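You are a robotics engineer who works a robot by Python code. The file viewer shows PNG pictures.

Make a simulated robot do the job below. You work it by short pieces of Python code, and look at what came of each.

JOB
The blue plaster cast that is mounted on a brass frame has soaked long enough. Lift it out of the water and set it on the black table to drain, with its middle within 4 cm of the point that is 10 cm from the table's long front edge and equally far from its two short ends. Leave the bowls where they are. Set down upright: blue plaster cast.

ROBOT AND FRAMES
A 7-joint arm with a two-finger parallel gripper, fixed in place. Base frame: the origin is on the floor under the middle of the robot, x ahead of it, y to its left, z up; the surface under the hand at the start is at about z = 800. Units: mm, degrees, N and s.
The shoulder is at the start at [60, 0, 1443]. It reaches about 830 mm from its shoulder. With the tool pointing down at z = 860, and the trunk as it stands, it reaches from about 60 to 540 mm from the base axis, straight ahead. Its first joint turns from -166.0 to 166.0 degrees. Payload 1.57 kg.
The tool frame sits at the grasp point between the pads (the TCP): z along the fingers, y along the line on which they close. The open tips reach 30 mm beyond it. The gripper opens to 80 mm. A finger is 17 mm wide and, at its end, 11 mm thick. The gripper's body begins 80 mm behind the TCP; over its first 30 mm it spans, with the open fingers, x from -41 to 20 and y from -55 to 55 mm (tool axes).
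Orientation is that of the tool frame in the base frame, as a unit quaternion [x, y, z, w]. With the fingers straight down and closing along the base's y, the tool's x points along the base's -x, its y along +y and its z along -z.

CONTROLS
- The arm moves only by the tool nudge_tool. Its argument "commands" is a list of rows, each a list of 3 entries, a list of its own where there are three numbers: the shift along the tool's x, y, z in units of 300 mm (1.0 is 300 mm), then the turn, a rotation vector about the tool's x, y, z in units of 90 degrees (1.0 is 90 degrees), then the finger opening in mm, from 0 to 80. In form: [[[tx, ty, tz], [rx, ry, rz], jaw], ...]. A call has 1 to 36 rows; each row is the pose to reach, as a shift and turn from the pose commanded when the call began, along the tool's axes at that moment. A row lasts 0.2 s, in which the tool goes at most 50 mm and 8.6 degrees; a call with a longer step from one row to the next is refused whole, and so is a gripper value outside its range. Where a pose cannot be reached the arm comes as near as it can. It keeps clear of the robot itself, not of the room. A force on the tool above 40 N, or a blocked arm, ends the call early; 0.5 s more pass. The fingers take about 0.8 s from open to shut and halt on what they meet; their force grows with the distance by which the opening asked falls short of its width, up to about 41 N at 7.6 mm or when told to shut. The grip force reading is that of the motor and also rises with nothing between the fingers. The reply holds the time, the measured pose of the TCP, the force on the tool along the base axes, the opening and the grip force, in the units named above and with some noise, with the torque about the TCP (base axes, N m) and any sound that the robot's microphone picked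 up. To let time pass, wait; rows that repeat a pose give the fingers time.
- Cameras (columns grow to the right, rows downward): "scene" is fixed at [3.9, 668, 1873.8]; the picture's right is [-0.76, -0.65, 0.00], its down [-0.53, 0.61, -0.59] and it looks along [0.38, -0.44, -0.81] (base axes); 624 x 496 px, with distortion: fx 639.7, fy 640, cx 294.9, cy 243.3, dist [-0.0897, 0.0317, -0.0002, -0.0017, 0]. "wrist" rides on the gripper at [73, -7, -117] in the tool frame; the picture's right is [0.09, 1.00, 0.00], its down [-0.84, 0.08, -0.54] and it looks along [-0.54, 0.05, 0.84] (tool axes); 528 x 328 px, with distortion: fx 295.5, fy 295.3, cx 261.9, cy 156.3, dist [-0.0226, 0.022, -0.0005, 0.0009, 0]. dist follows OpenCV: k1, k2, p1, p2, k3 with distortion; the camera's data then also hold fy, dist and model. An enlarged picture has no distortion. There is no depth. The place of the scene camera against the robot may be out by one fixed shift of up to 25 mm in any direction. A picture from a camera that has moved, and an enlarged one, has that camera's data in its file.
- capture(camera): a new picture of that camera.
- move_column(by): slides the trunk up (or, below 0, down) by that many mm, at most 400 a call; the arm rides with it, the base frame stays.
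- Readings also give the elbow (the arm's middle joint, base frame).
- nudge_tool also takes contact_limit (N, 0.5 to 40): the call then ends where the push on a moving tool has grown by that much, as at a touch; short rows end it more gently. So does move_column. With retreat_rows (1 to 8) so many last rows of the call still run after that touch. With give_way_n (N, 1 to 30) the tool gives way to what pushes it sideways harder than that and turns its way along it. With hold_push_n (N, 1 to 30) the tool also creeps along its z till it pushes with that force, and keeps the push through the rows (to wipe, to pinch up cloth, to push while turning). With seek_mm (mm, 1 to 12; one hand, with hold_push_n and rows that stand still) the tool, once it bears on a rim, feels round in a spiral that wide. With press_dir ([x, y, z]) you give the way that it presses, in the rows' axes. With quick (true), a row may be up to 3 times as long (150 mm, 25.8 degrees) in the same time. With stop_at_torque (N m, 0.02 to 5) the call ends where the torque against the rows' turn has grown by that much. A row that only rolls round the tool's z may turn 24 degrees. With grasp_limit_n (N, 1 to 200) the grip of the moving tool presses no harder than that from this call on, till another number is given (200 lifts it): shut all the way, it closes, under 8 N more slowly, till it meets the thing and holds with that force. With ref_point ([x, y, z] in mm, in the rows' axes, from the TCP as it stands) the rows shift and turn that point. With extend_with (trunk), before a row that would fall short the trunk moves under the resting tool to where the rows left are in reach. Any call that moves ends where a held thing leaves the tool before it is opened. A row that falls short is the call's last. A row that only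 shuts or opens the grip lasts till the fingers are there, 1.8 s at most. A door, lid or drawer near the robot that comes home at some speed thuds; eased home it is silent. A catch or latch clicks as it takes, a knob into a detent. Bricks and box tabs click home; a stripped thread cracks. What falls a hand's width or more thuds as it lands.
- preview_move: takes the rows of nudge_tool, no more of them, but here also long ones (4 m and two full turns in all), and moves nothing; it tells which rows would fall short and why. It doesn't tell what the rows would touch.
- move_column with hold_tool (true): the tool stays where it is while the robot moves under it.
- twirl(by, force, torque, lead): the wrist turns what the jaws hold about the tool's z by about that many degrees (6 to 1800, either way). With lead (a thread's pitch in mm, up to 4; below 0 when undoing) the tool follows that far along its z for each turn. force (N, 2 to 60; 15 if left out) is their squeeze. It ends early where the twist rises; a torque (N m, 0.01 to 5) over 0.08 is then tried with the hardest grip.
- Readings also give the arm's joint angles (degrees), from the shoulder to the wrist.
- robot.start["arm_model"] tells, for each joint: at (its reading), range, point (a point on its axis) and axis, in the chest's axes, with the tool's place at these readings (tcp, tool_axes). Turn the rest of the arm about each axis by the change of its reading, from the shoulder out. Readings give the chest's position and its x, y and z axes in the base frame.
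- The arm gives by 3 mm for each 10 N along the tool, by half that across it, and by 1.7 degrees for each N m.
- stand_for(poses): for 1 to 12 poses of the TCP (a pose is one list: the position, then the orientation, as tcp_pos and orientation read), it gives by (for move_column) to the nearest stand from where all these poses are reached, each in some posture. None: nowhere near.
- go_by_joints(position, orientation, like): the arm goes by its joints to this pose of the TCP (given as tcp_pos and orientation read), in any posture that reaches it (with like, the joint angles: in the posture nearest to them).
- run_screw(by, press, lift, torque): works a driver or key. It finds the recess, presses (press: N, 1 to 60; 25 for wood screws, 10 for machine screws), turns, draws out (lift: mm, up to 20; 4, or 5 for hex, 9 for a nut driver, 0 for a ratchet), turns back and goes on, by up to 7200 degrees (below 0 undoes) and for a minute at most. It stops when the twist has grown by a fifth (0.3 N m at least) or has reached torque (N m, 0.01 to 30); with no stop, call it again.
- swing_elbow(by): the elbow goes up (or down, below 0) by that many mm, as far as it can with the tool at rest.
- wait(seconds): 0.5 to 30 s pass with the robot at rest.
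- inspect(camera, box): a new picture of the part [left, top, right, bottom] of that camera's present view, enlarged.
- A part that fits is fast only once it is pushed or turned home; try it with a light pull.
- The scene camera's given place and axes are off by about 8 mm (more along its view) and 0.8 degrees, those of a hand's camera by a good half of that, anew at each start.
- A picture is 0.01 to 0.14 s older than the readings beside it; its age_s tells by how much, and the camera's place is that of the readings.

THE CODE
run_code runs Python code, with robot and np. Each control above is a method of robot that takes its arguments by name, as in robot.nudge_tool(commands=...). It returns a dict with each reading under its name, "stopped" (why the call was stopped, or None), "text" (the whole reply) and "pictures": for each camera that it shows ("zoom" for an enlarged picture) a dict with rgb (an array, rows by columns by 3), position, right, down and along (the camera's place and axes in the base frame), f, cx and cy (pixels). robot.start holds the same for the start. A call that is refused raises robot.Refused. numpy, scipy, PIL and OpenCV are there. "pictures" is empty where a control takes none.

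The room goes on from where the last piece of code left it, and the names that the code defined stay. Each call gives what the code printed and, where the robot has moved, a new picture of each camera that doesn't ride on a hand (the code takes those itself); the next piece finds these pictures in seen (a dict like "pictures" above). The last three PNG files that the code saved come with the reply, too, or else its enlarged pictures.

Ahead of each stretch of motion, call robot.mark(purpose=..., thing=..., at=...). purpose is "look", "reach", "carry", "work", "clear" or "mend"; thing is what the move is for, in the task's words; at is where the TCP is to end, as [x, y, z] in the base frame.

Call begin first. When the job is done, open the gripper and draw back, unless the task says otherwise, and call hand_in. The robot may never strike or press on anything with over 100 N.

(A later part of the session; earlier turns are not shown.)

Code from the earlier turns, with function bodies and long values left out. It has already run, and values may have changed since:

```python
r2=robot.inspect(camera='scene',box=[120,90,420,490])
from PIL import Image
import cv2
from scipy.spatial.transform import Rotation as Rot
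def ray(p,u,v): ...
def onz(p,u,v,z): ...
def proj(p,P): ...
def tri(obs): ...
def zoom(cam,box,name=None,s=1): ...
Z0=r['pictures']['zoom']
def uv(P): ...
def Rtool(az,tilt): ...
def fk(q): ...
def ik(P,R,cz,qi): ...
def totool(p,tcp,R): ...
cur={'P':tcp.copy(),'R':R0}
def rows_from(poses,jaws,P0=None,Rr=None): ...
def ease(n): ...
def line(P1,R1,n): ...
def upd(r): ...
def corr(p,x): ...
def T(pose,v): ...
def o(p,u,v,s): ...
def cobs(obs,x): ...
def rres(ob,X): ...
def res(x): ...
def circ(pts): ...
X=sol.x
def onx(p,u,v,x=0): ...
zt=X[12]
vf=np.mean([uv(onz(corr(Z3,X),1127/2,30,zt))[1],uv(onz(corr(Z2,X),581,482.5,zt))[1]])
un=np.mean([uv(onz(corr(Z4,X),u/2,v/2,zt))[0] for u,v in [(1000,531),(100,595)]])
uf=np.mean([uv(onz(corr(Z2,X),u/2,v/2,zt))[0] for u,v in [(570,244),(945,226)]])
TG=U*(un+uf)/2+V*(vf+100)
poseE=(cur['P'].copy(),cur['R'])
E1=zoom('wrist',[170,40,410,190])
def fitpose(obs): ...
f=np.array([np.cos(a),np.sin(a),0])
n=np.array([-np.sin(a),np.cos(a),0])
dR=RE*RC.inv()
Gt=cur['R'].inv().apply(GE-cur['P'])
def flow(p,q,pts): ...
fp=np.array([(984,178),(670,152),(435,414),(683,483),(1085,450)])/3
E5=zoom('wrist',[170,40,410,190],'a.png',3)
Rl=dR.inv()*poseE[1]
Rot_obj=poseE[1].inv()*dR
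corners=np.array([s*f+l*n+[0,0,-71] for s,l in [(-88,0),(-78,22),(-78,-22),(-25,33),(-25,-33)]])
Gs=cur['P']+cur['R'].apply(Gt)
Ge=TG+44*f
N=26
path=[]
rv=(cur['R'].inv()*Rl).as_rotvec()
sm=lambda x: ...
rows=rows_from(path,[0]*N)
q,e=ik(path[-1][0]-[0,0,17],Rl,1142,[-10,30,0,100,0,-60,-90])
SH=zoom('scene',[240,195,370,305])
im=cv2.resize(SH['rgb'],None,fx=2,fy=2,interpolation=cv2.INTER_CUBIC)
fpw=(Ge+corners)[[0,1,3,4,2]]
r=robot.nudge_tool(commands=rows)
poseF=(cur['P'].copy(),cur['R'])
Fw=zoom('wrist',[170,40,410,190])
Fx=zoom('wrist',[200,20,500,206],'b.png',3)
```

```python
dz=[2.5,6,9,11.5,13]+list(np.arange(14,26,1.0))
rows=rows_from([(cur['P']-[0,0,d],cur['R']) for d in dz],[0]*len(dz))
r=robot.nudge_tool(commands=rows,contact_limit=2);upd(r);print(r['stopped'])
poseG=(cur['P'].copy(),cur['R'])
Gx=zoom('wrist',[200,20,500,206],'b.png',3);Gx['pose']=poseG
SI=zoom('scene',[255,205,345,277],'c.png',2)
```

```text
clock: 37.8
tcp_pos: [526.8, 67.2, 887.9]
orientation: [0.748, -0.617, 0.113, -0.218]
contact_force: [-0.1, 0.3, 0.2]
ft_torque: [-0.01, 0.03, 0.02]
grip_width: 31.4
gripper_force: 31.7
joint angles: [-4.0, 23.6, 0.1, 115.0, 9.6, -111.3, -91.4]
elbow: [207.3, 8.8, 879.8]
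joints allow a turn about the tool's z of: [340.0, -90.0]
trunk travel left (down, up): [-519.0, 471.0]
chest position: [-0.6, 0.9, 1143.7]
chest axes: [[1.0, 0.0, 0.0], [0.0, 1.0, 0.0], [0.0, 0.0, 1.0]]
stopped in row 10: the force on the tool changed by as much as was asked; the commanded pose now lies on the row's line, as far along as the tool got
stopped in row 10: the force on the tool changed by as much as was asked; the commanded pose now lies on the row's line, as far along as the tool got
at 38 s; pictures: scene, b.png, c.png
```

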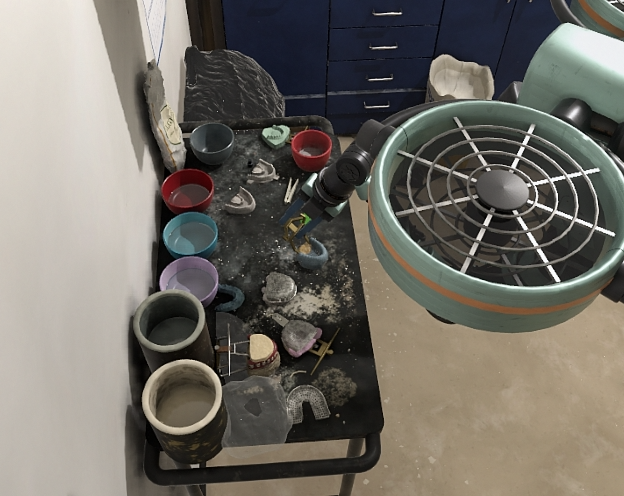

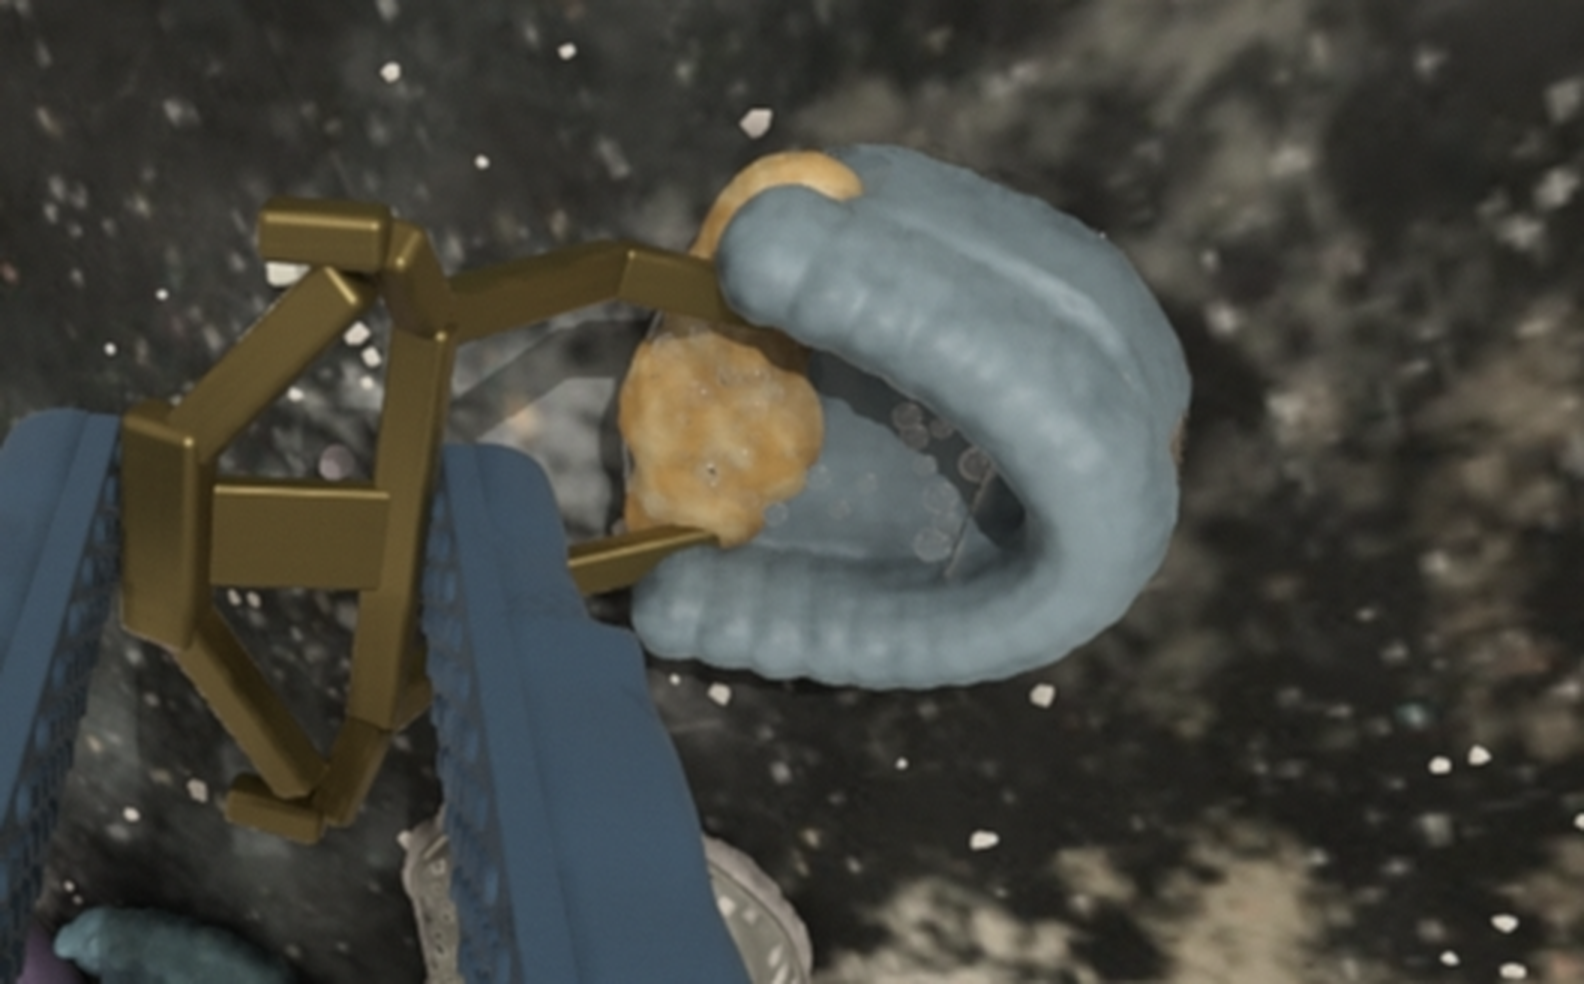

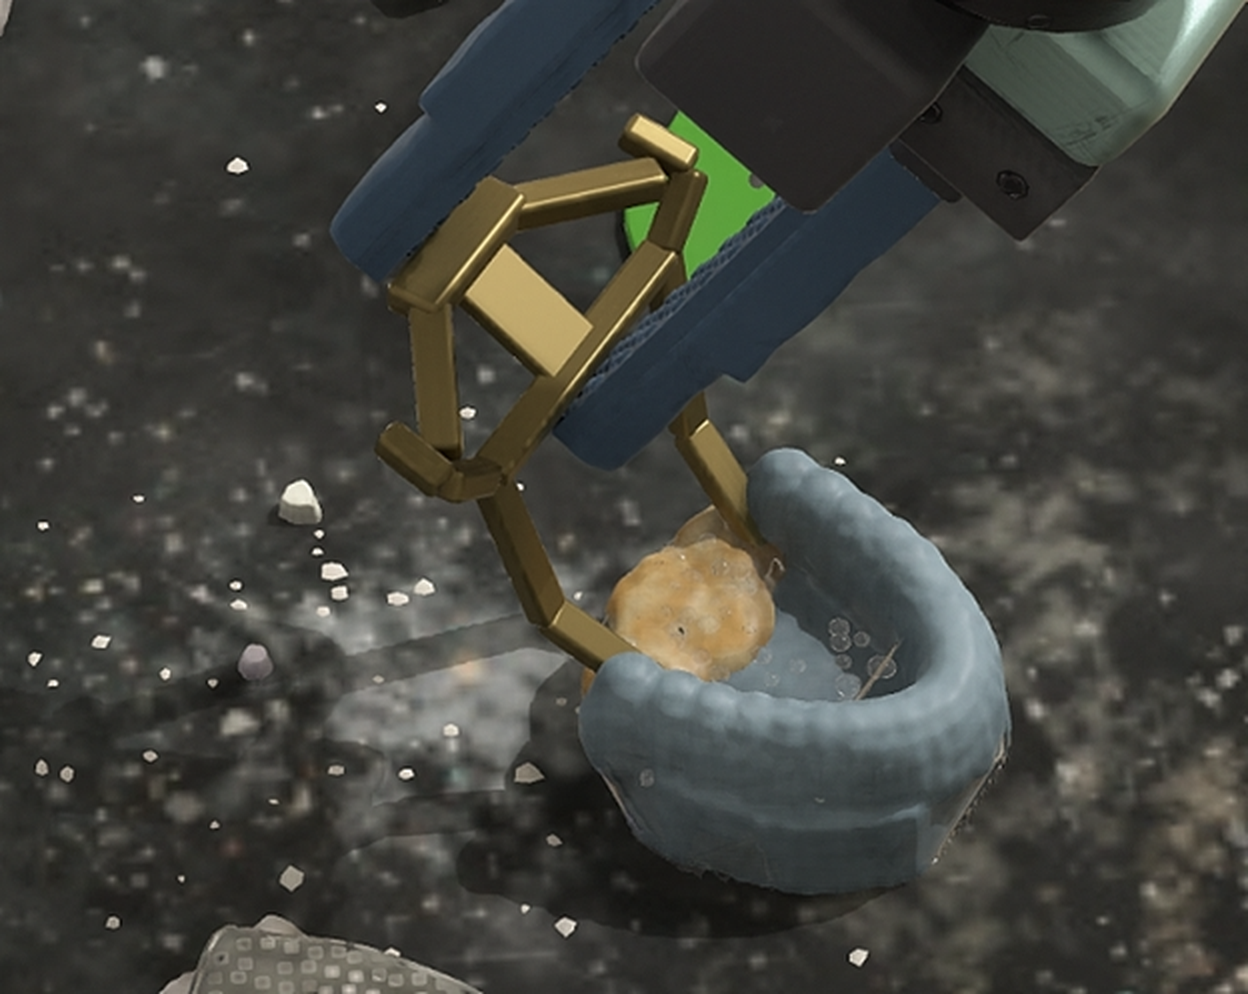

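```python
robot.mark(purpose='clear',thing='blue plaster cast',at=[float(x) for x in cur['P']+[0,0,160]])
r=robot.nudge_tool(commands=[[[0,0,0],[0,0,0],56]]);upd(r)
SJ=zoom('scene',[255,205,345,277],'c.png',2)
```

```text
clock: 38.4
tcp_pos: [526.8, 67.2, 887.9]
orientation: [0.748, -0.617, 0.113, -0.218]
contact_force: [-0.7, 0.4, 1.0]
mean force: [-0.1, 0.01, 0.03]
ft_torque: [-0.02, 0.01, -0.01]
grip_width: 56.3
gripper_force: 0.1
joint angles: [-4.0, 23.6, 0.1, 115.0, 9.6, -111.3, -91.4]
elbow: [207.3, 8.8, 879.8]
joints allow a turn about the tool's z of: [340.0, -90.0]
trunk travel left (down, up): [-519.0, 471.0]
chest position: [-0.6, 0.9, 1143.7]
chest axes: [[1.0, 0.0, 0.0], [0.0, 1.0, 0.0], [0.0, 0.0, 1.0]]
at 38 s; pictures: scene, c.png
```

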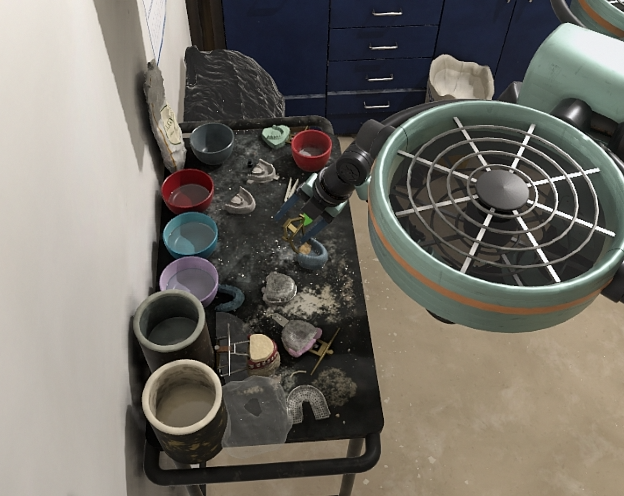

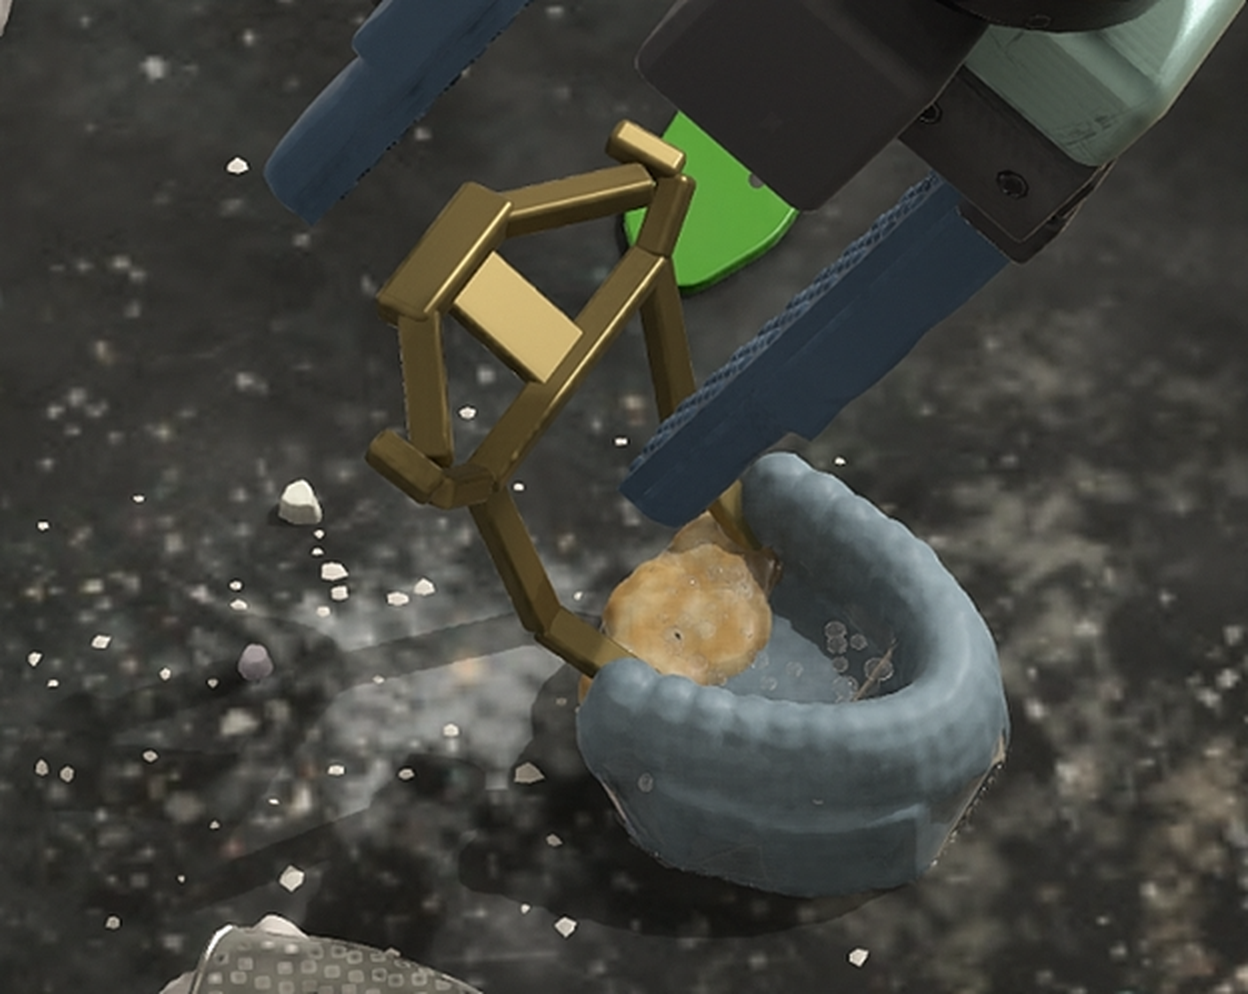

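```python
r=robot.move_column(by=160);upd(r);print(r['stopped'])
poseH=(cur['P'].copy(),cur['R'])
SK=zoom('scene',[255,205,345,277],'c.png',2)
SL=zoom('scene',[140,140,260,240])
Image.fromarray(np.hstack([Z0['rgb'],SL['rgb']])).save('a.png')
SM=zoom('scene',[120,90,420,490])
Image.fromarray(np.hstack([r2['pictures']['zoom']['rgb'],SM['rgb']])).save('b.png')
```

```text
clock: 40.9
tcp_pos: [526.6, 67.2, 1046.1]
orientation: [0.748, -0.617, 0.113, -0.218]
contact_force: [-0.1, 0.4, -0.2]
ft_torque: [0.0, 0.01, 0.01]
grip_width: 56.3
gripper_force: 0.0
joint angles: [-3.9, 23.5, -0.2, 115.0, 9.6, -111.1, -91.3]
elbow: [205.6, 11.1, 1039.6]
trunk travel left (down, up): [-679.0, 311.0]
chest position: [-0.3, 0.9, 1303.3]
chest axes: [[1.0, 0.0, -0.0001], [0.0, 1.0, 0.0], [0.0001, 0.0, 1.0]]
None
at 41 s; pictures: scene, c.png, a.png, b.png
```

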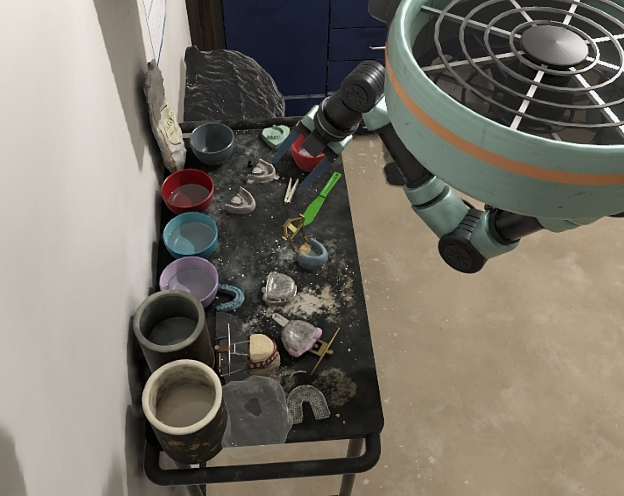

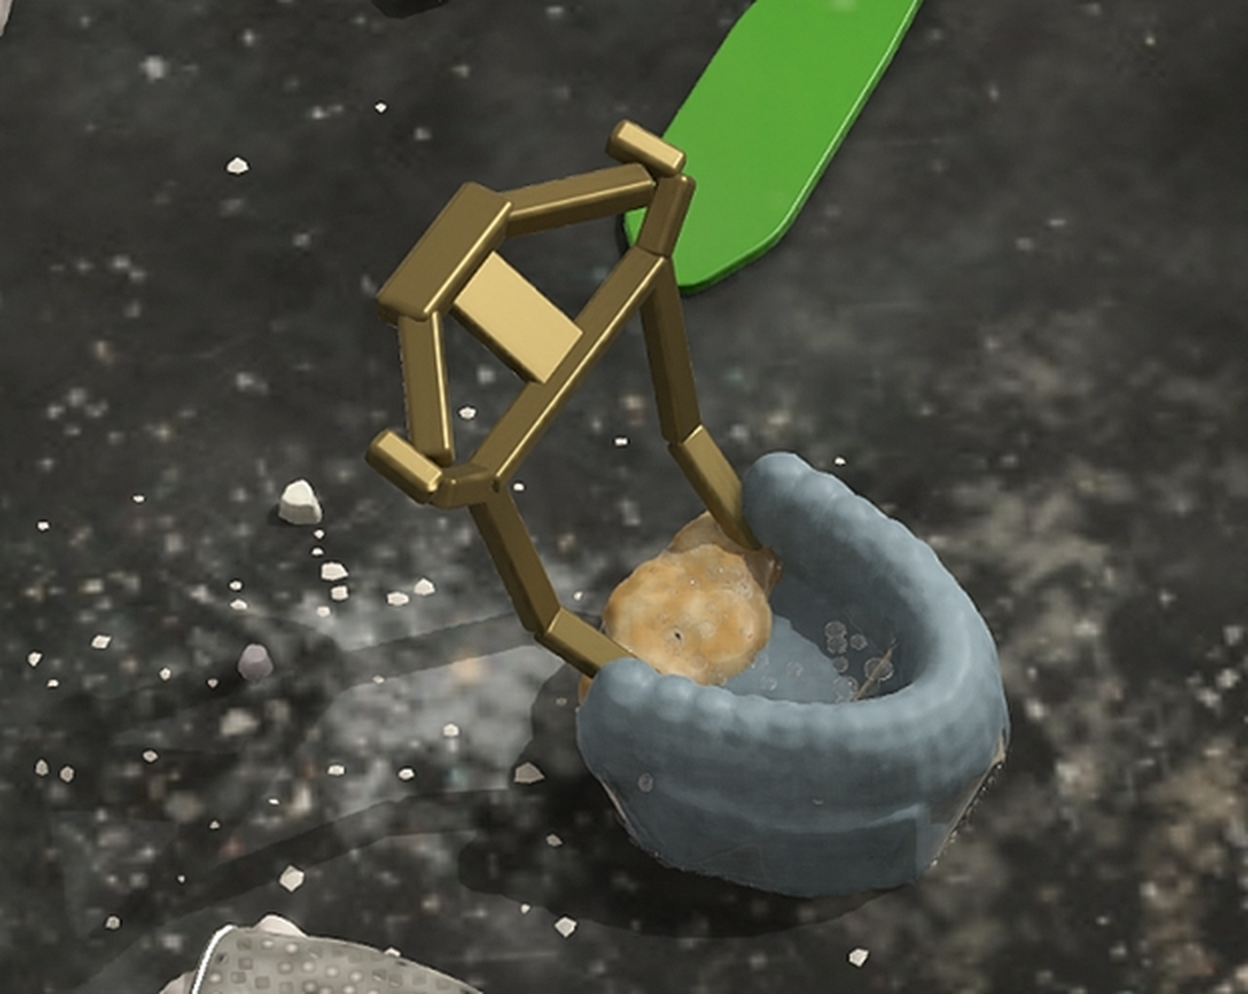

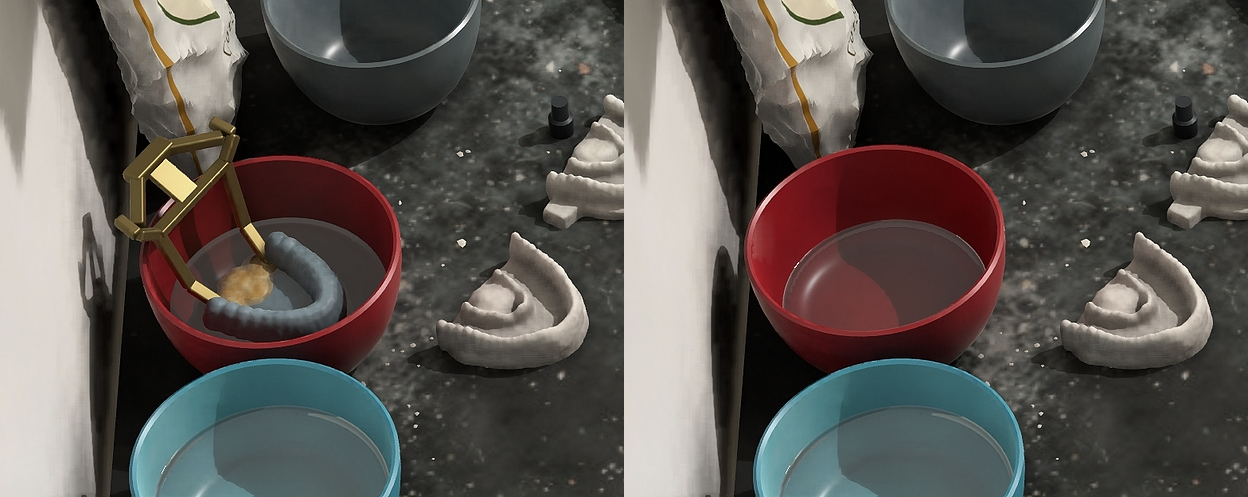

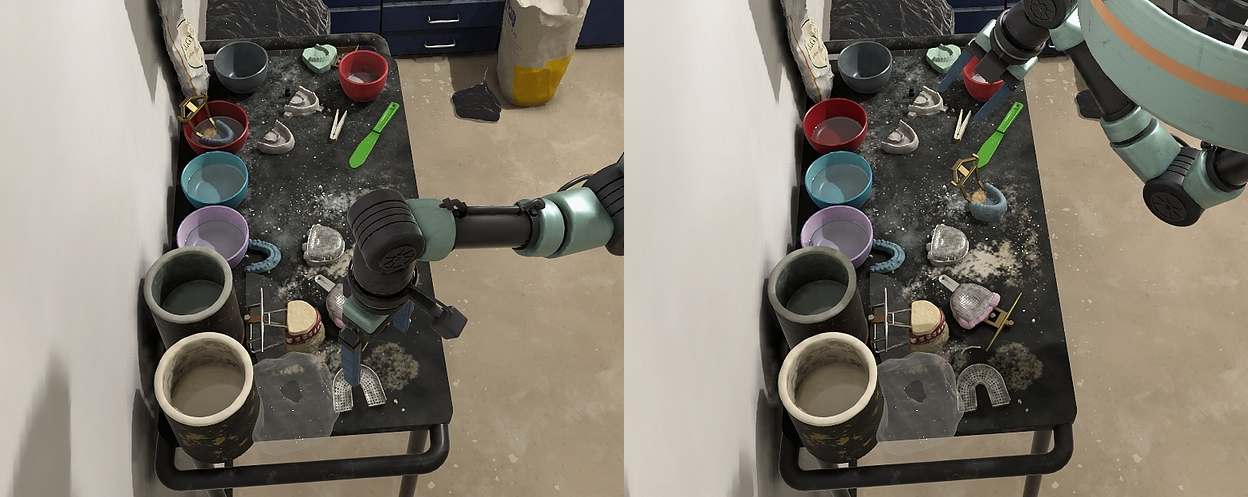

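```python
c=corr(SK,X)
aR=onz(c,778/2,478/2,822);aL=onz(c,622/2,682/2,822);fr=onz(c,945/2,675/2,826);tp=onz(c,445/2,250/2,870)
mid_cast=((aR+aL)/2+fr)/2;mid_all=((fr-10*f)+(tp+4*f))/2
for nm,m in [('cast',mid_cast),('cast+frame',mid_all)]:
    print(nm,m.round(),'from front edge',(uv(m)[1]-vf).round(),'from ends',(uv(m)[0]-un).round(),(uf-uv(m)[0]).round(),'off target',np.linalg.norm((m-TG)[:2]).round())
print('bowl shift',onz(corr(SL,X),251,240,850)-onz(corr(Z0,X),270,250,850))
```

```text
cast [486.  61. 824.] from front edge 91.0 from ends 375.0 380.0 off target 9.0
cast+frame [504.  64. 848.] from front edge 106.0 from ends 386.0 369.0 off target 11.0
bowl shift [10.413  1.379  0.   ]
at 41 s; pictures: none, as the robot has not moved
```

Request:
hand_in()

```text
Handed in.
```

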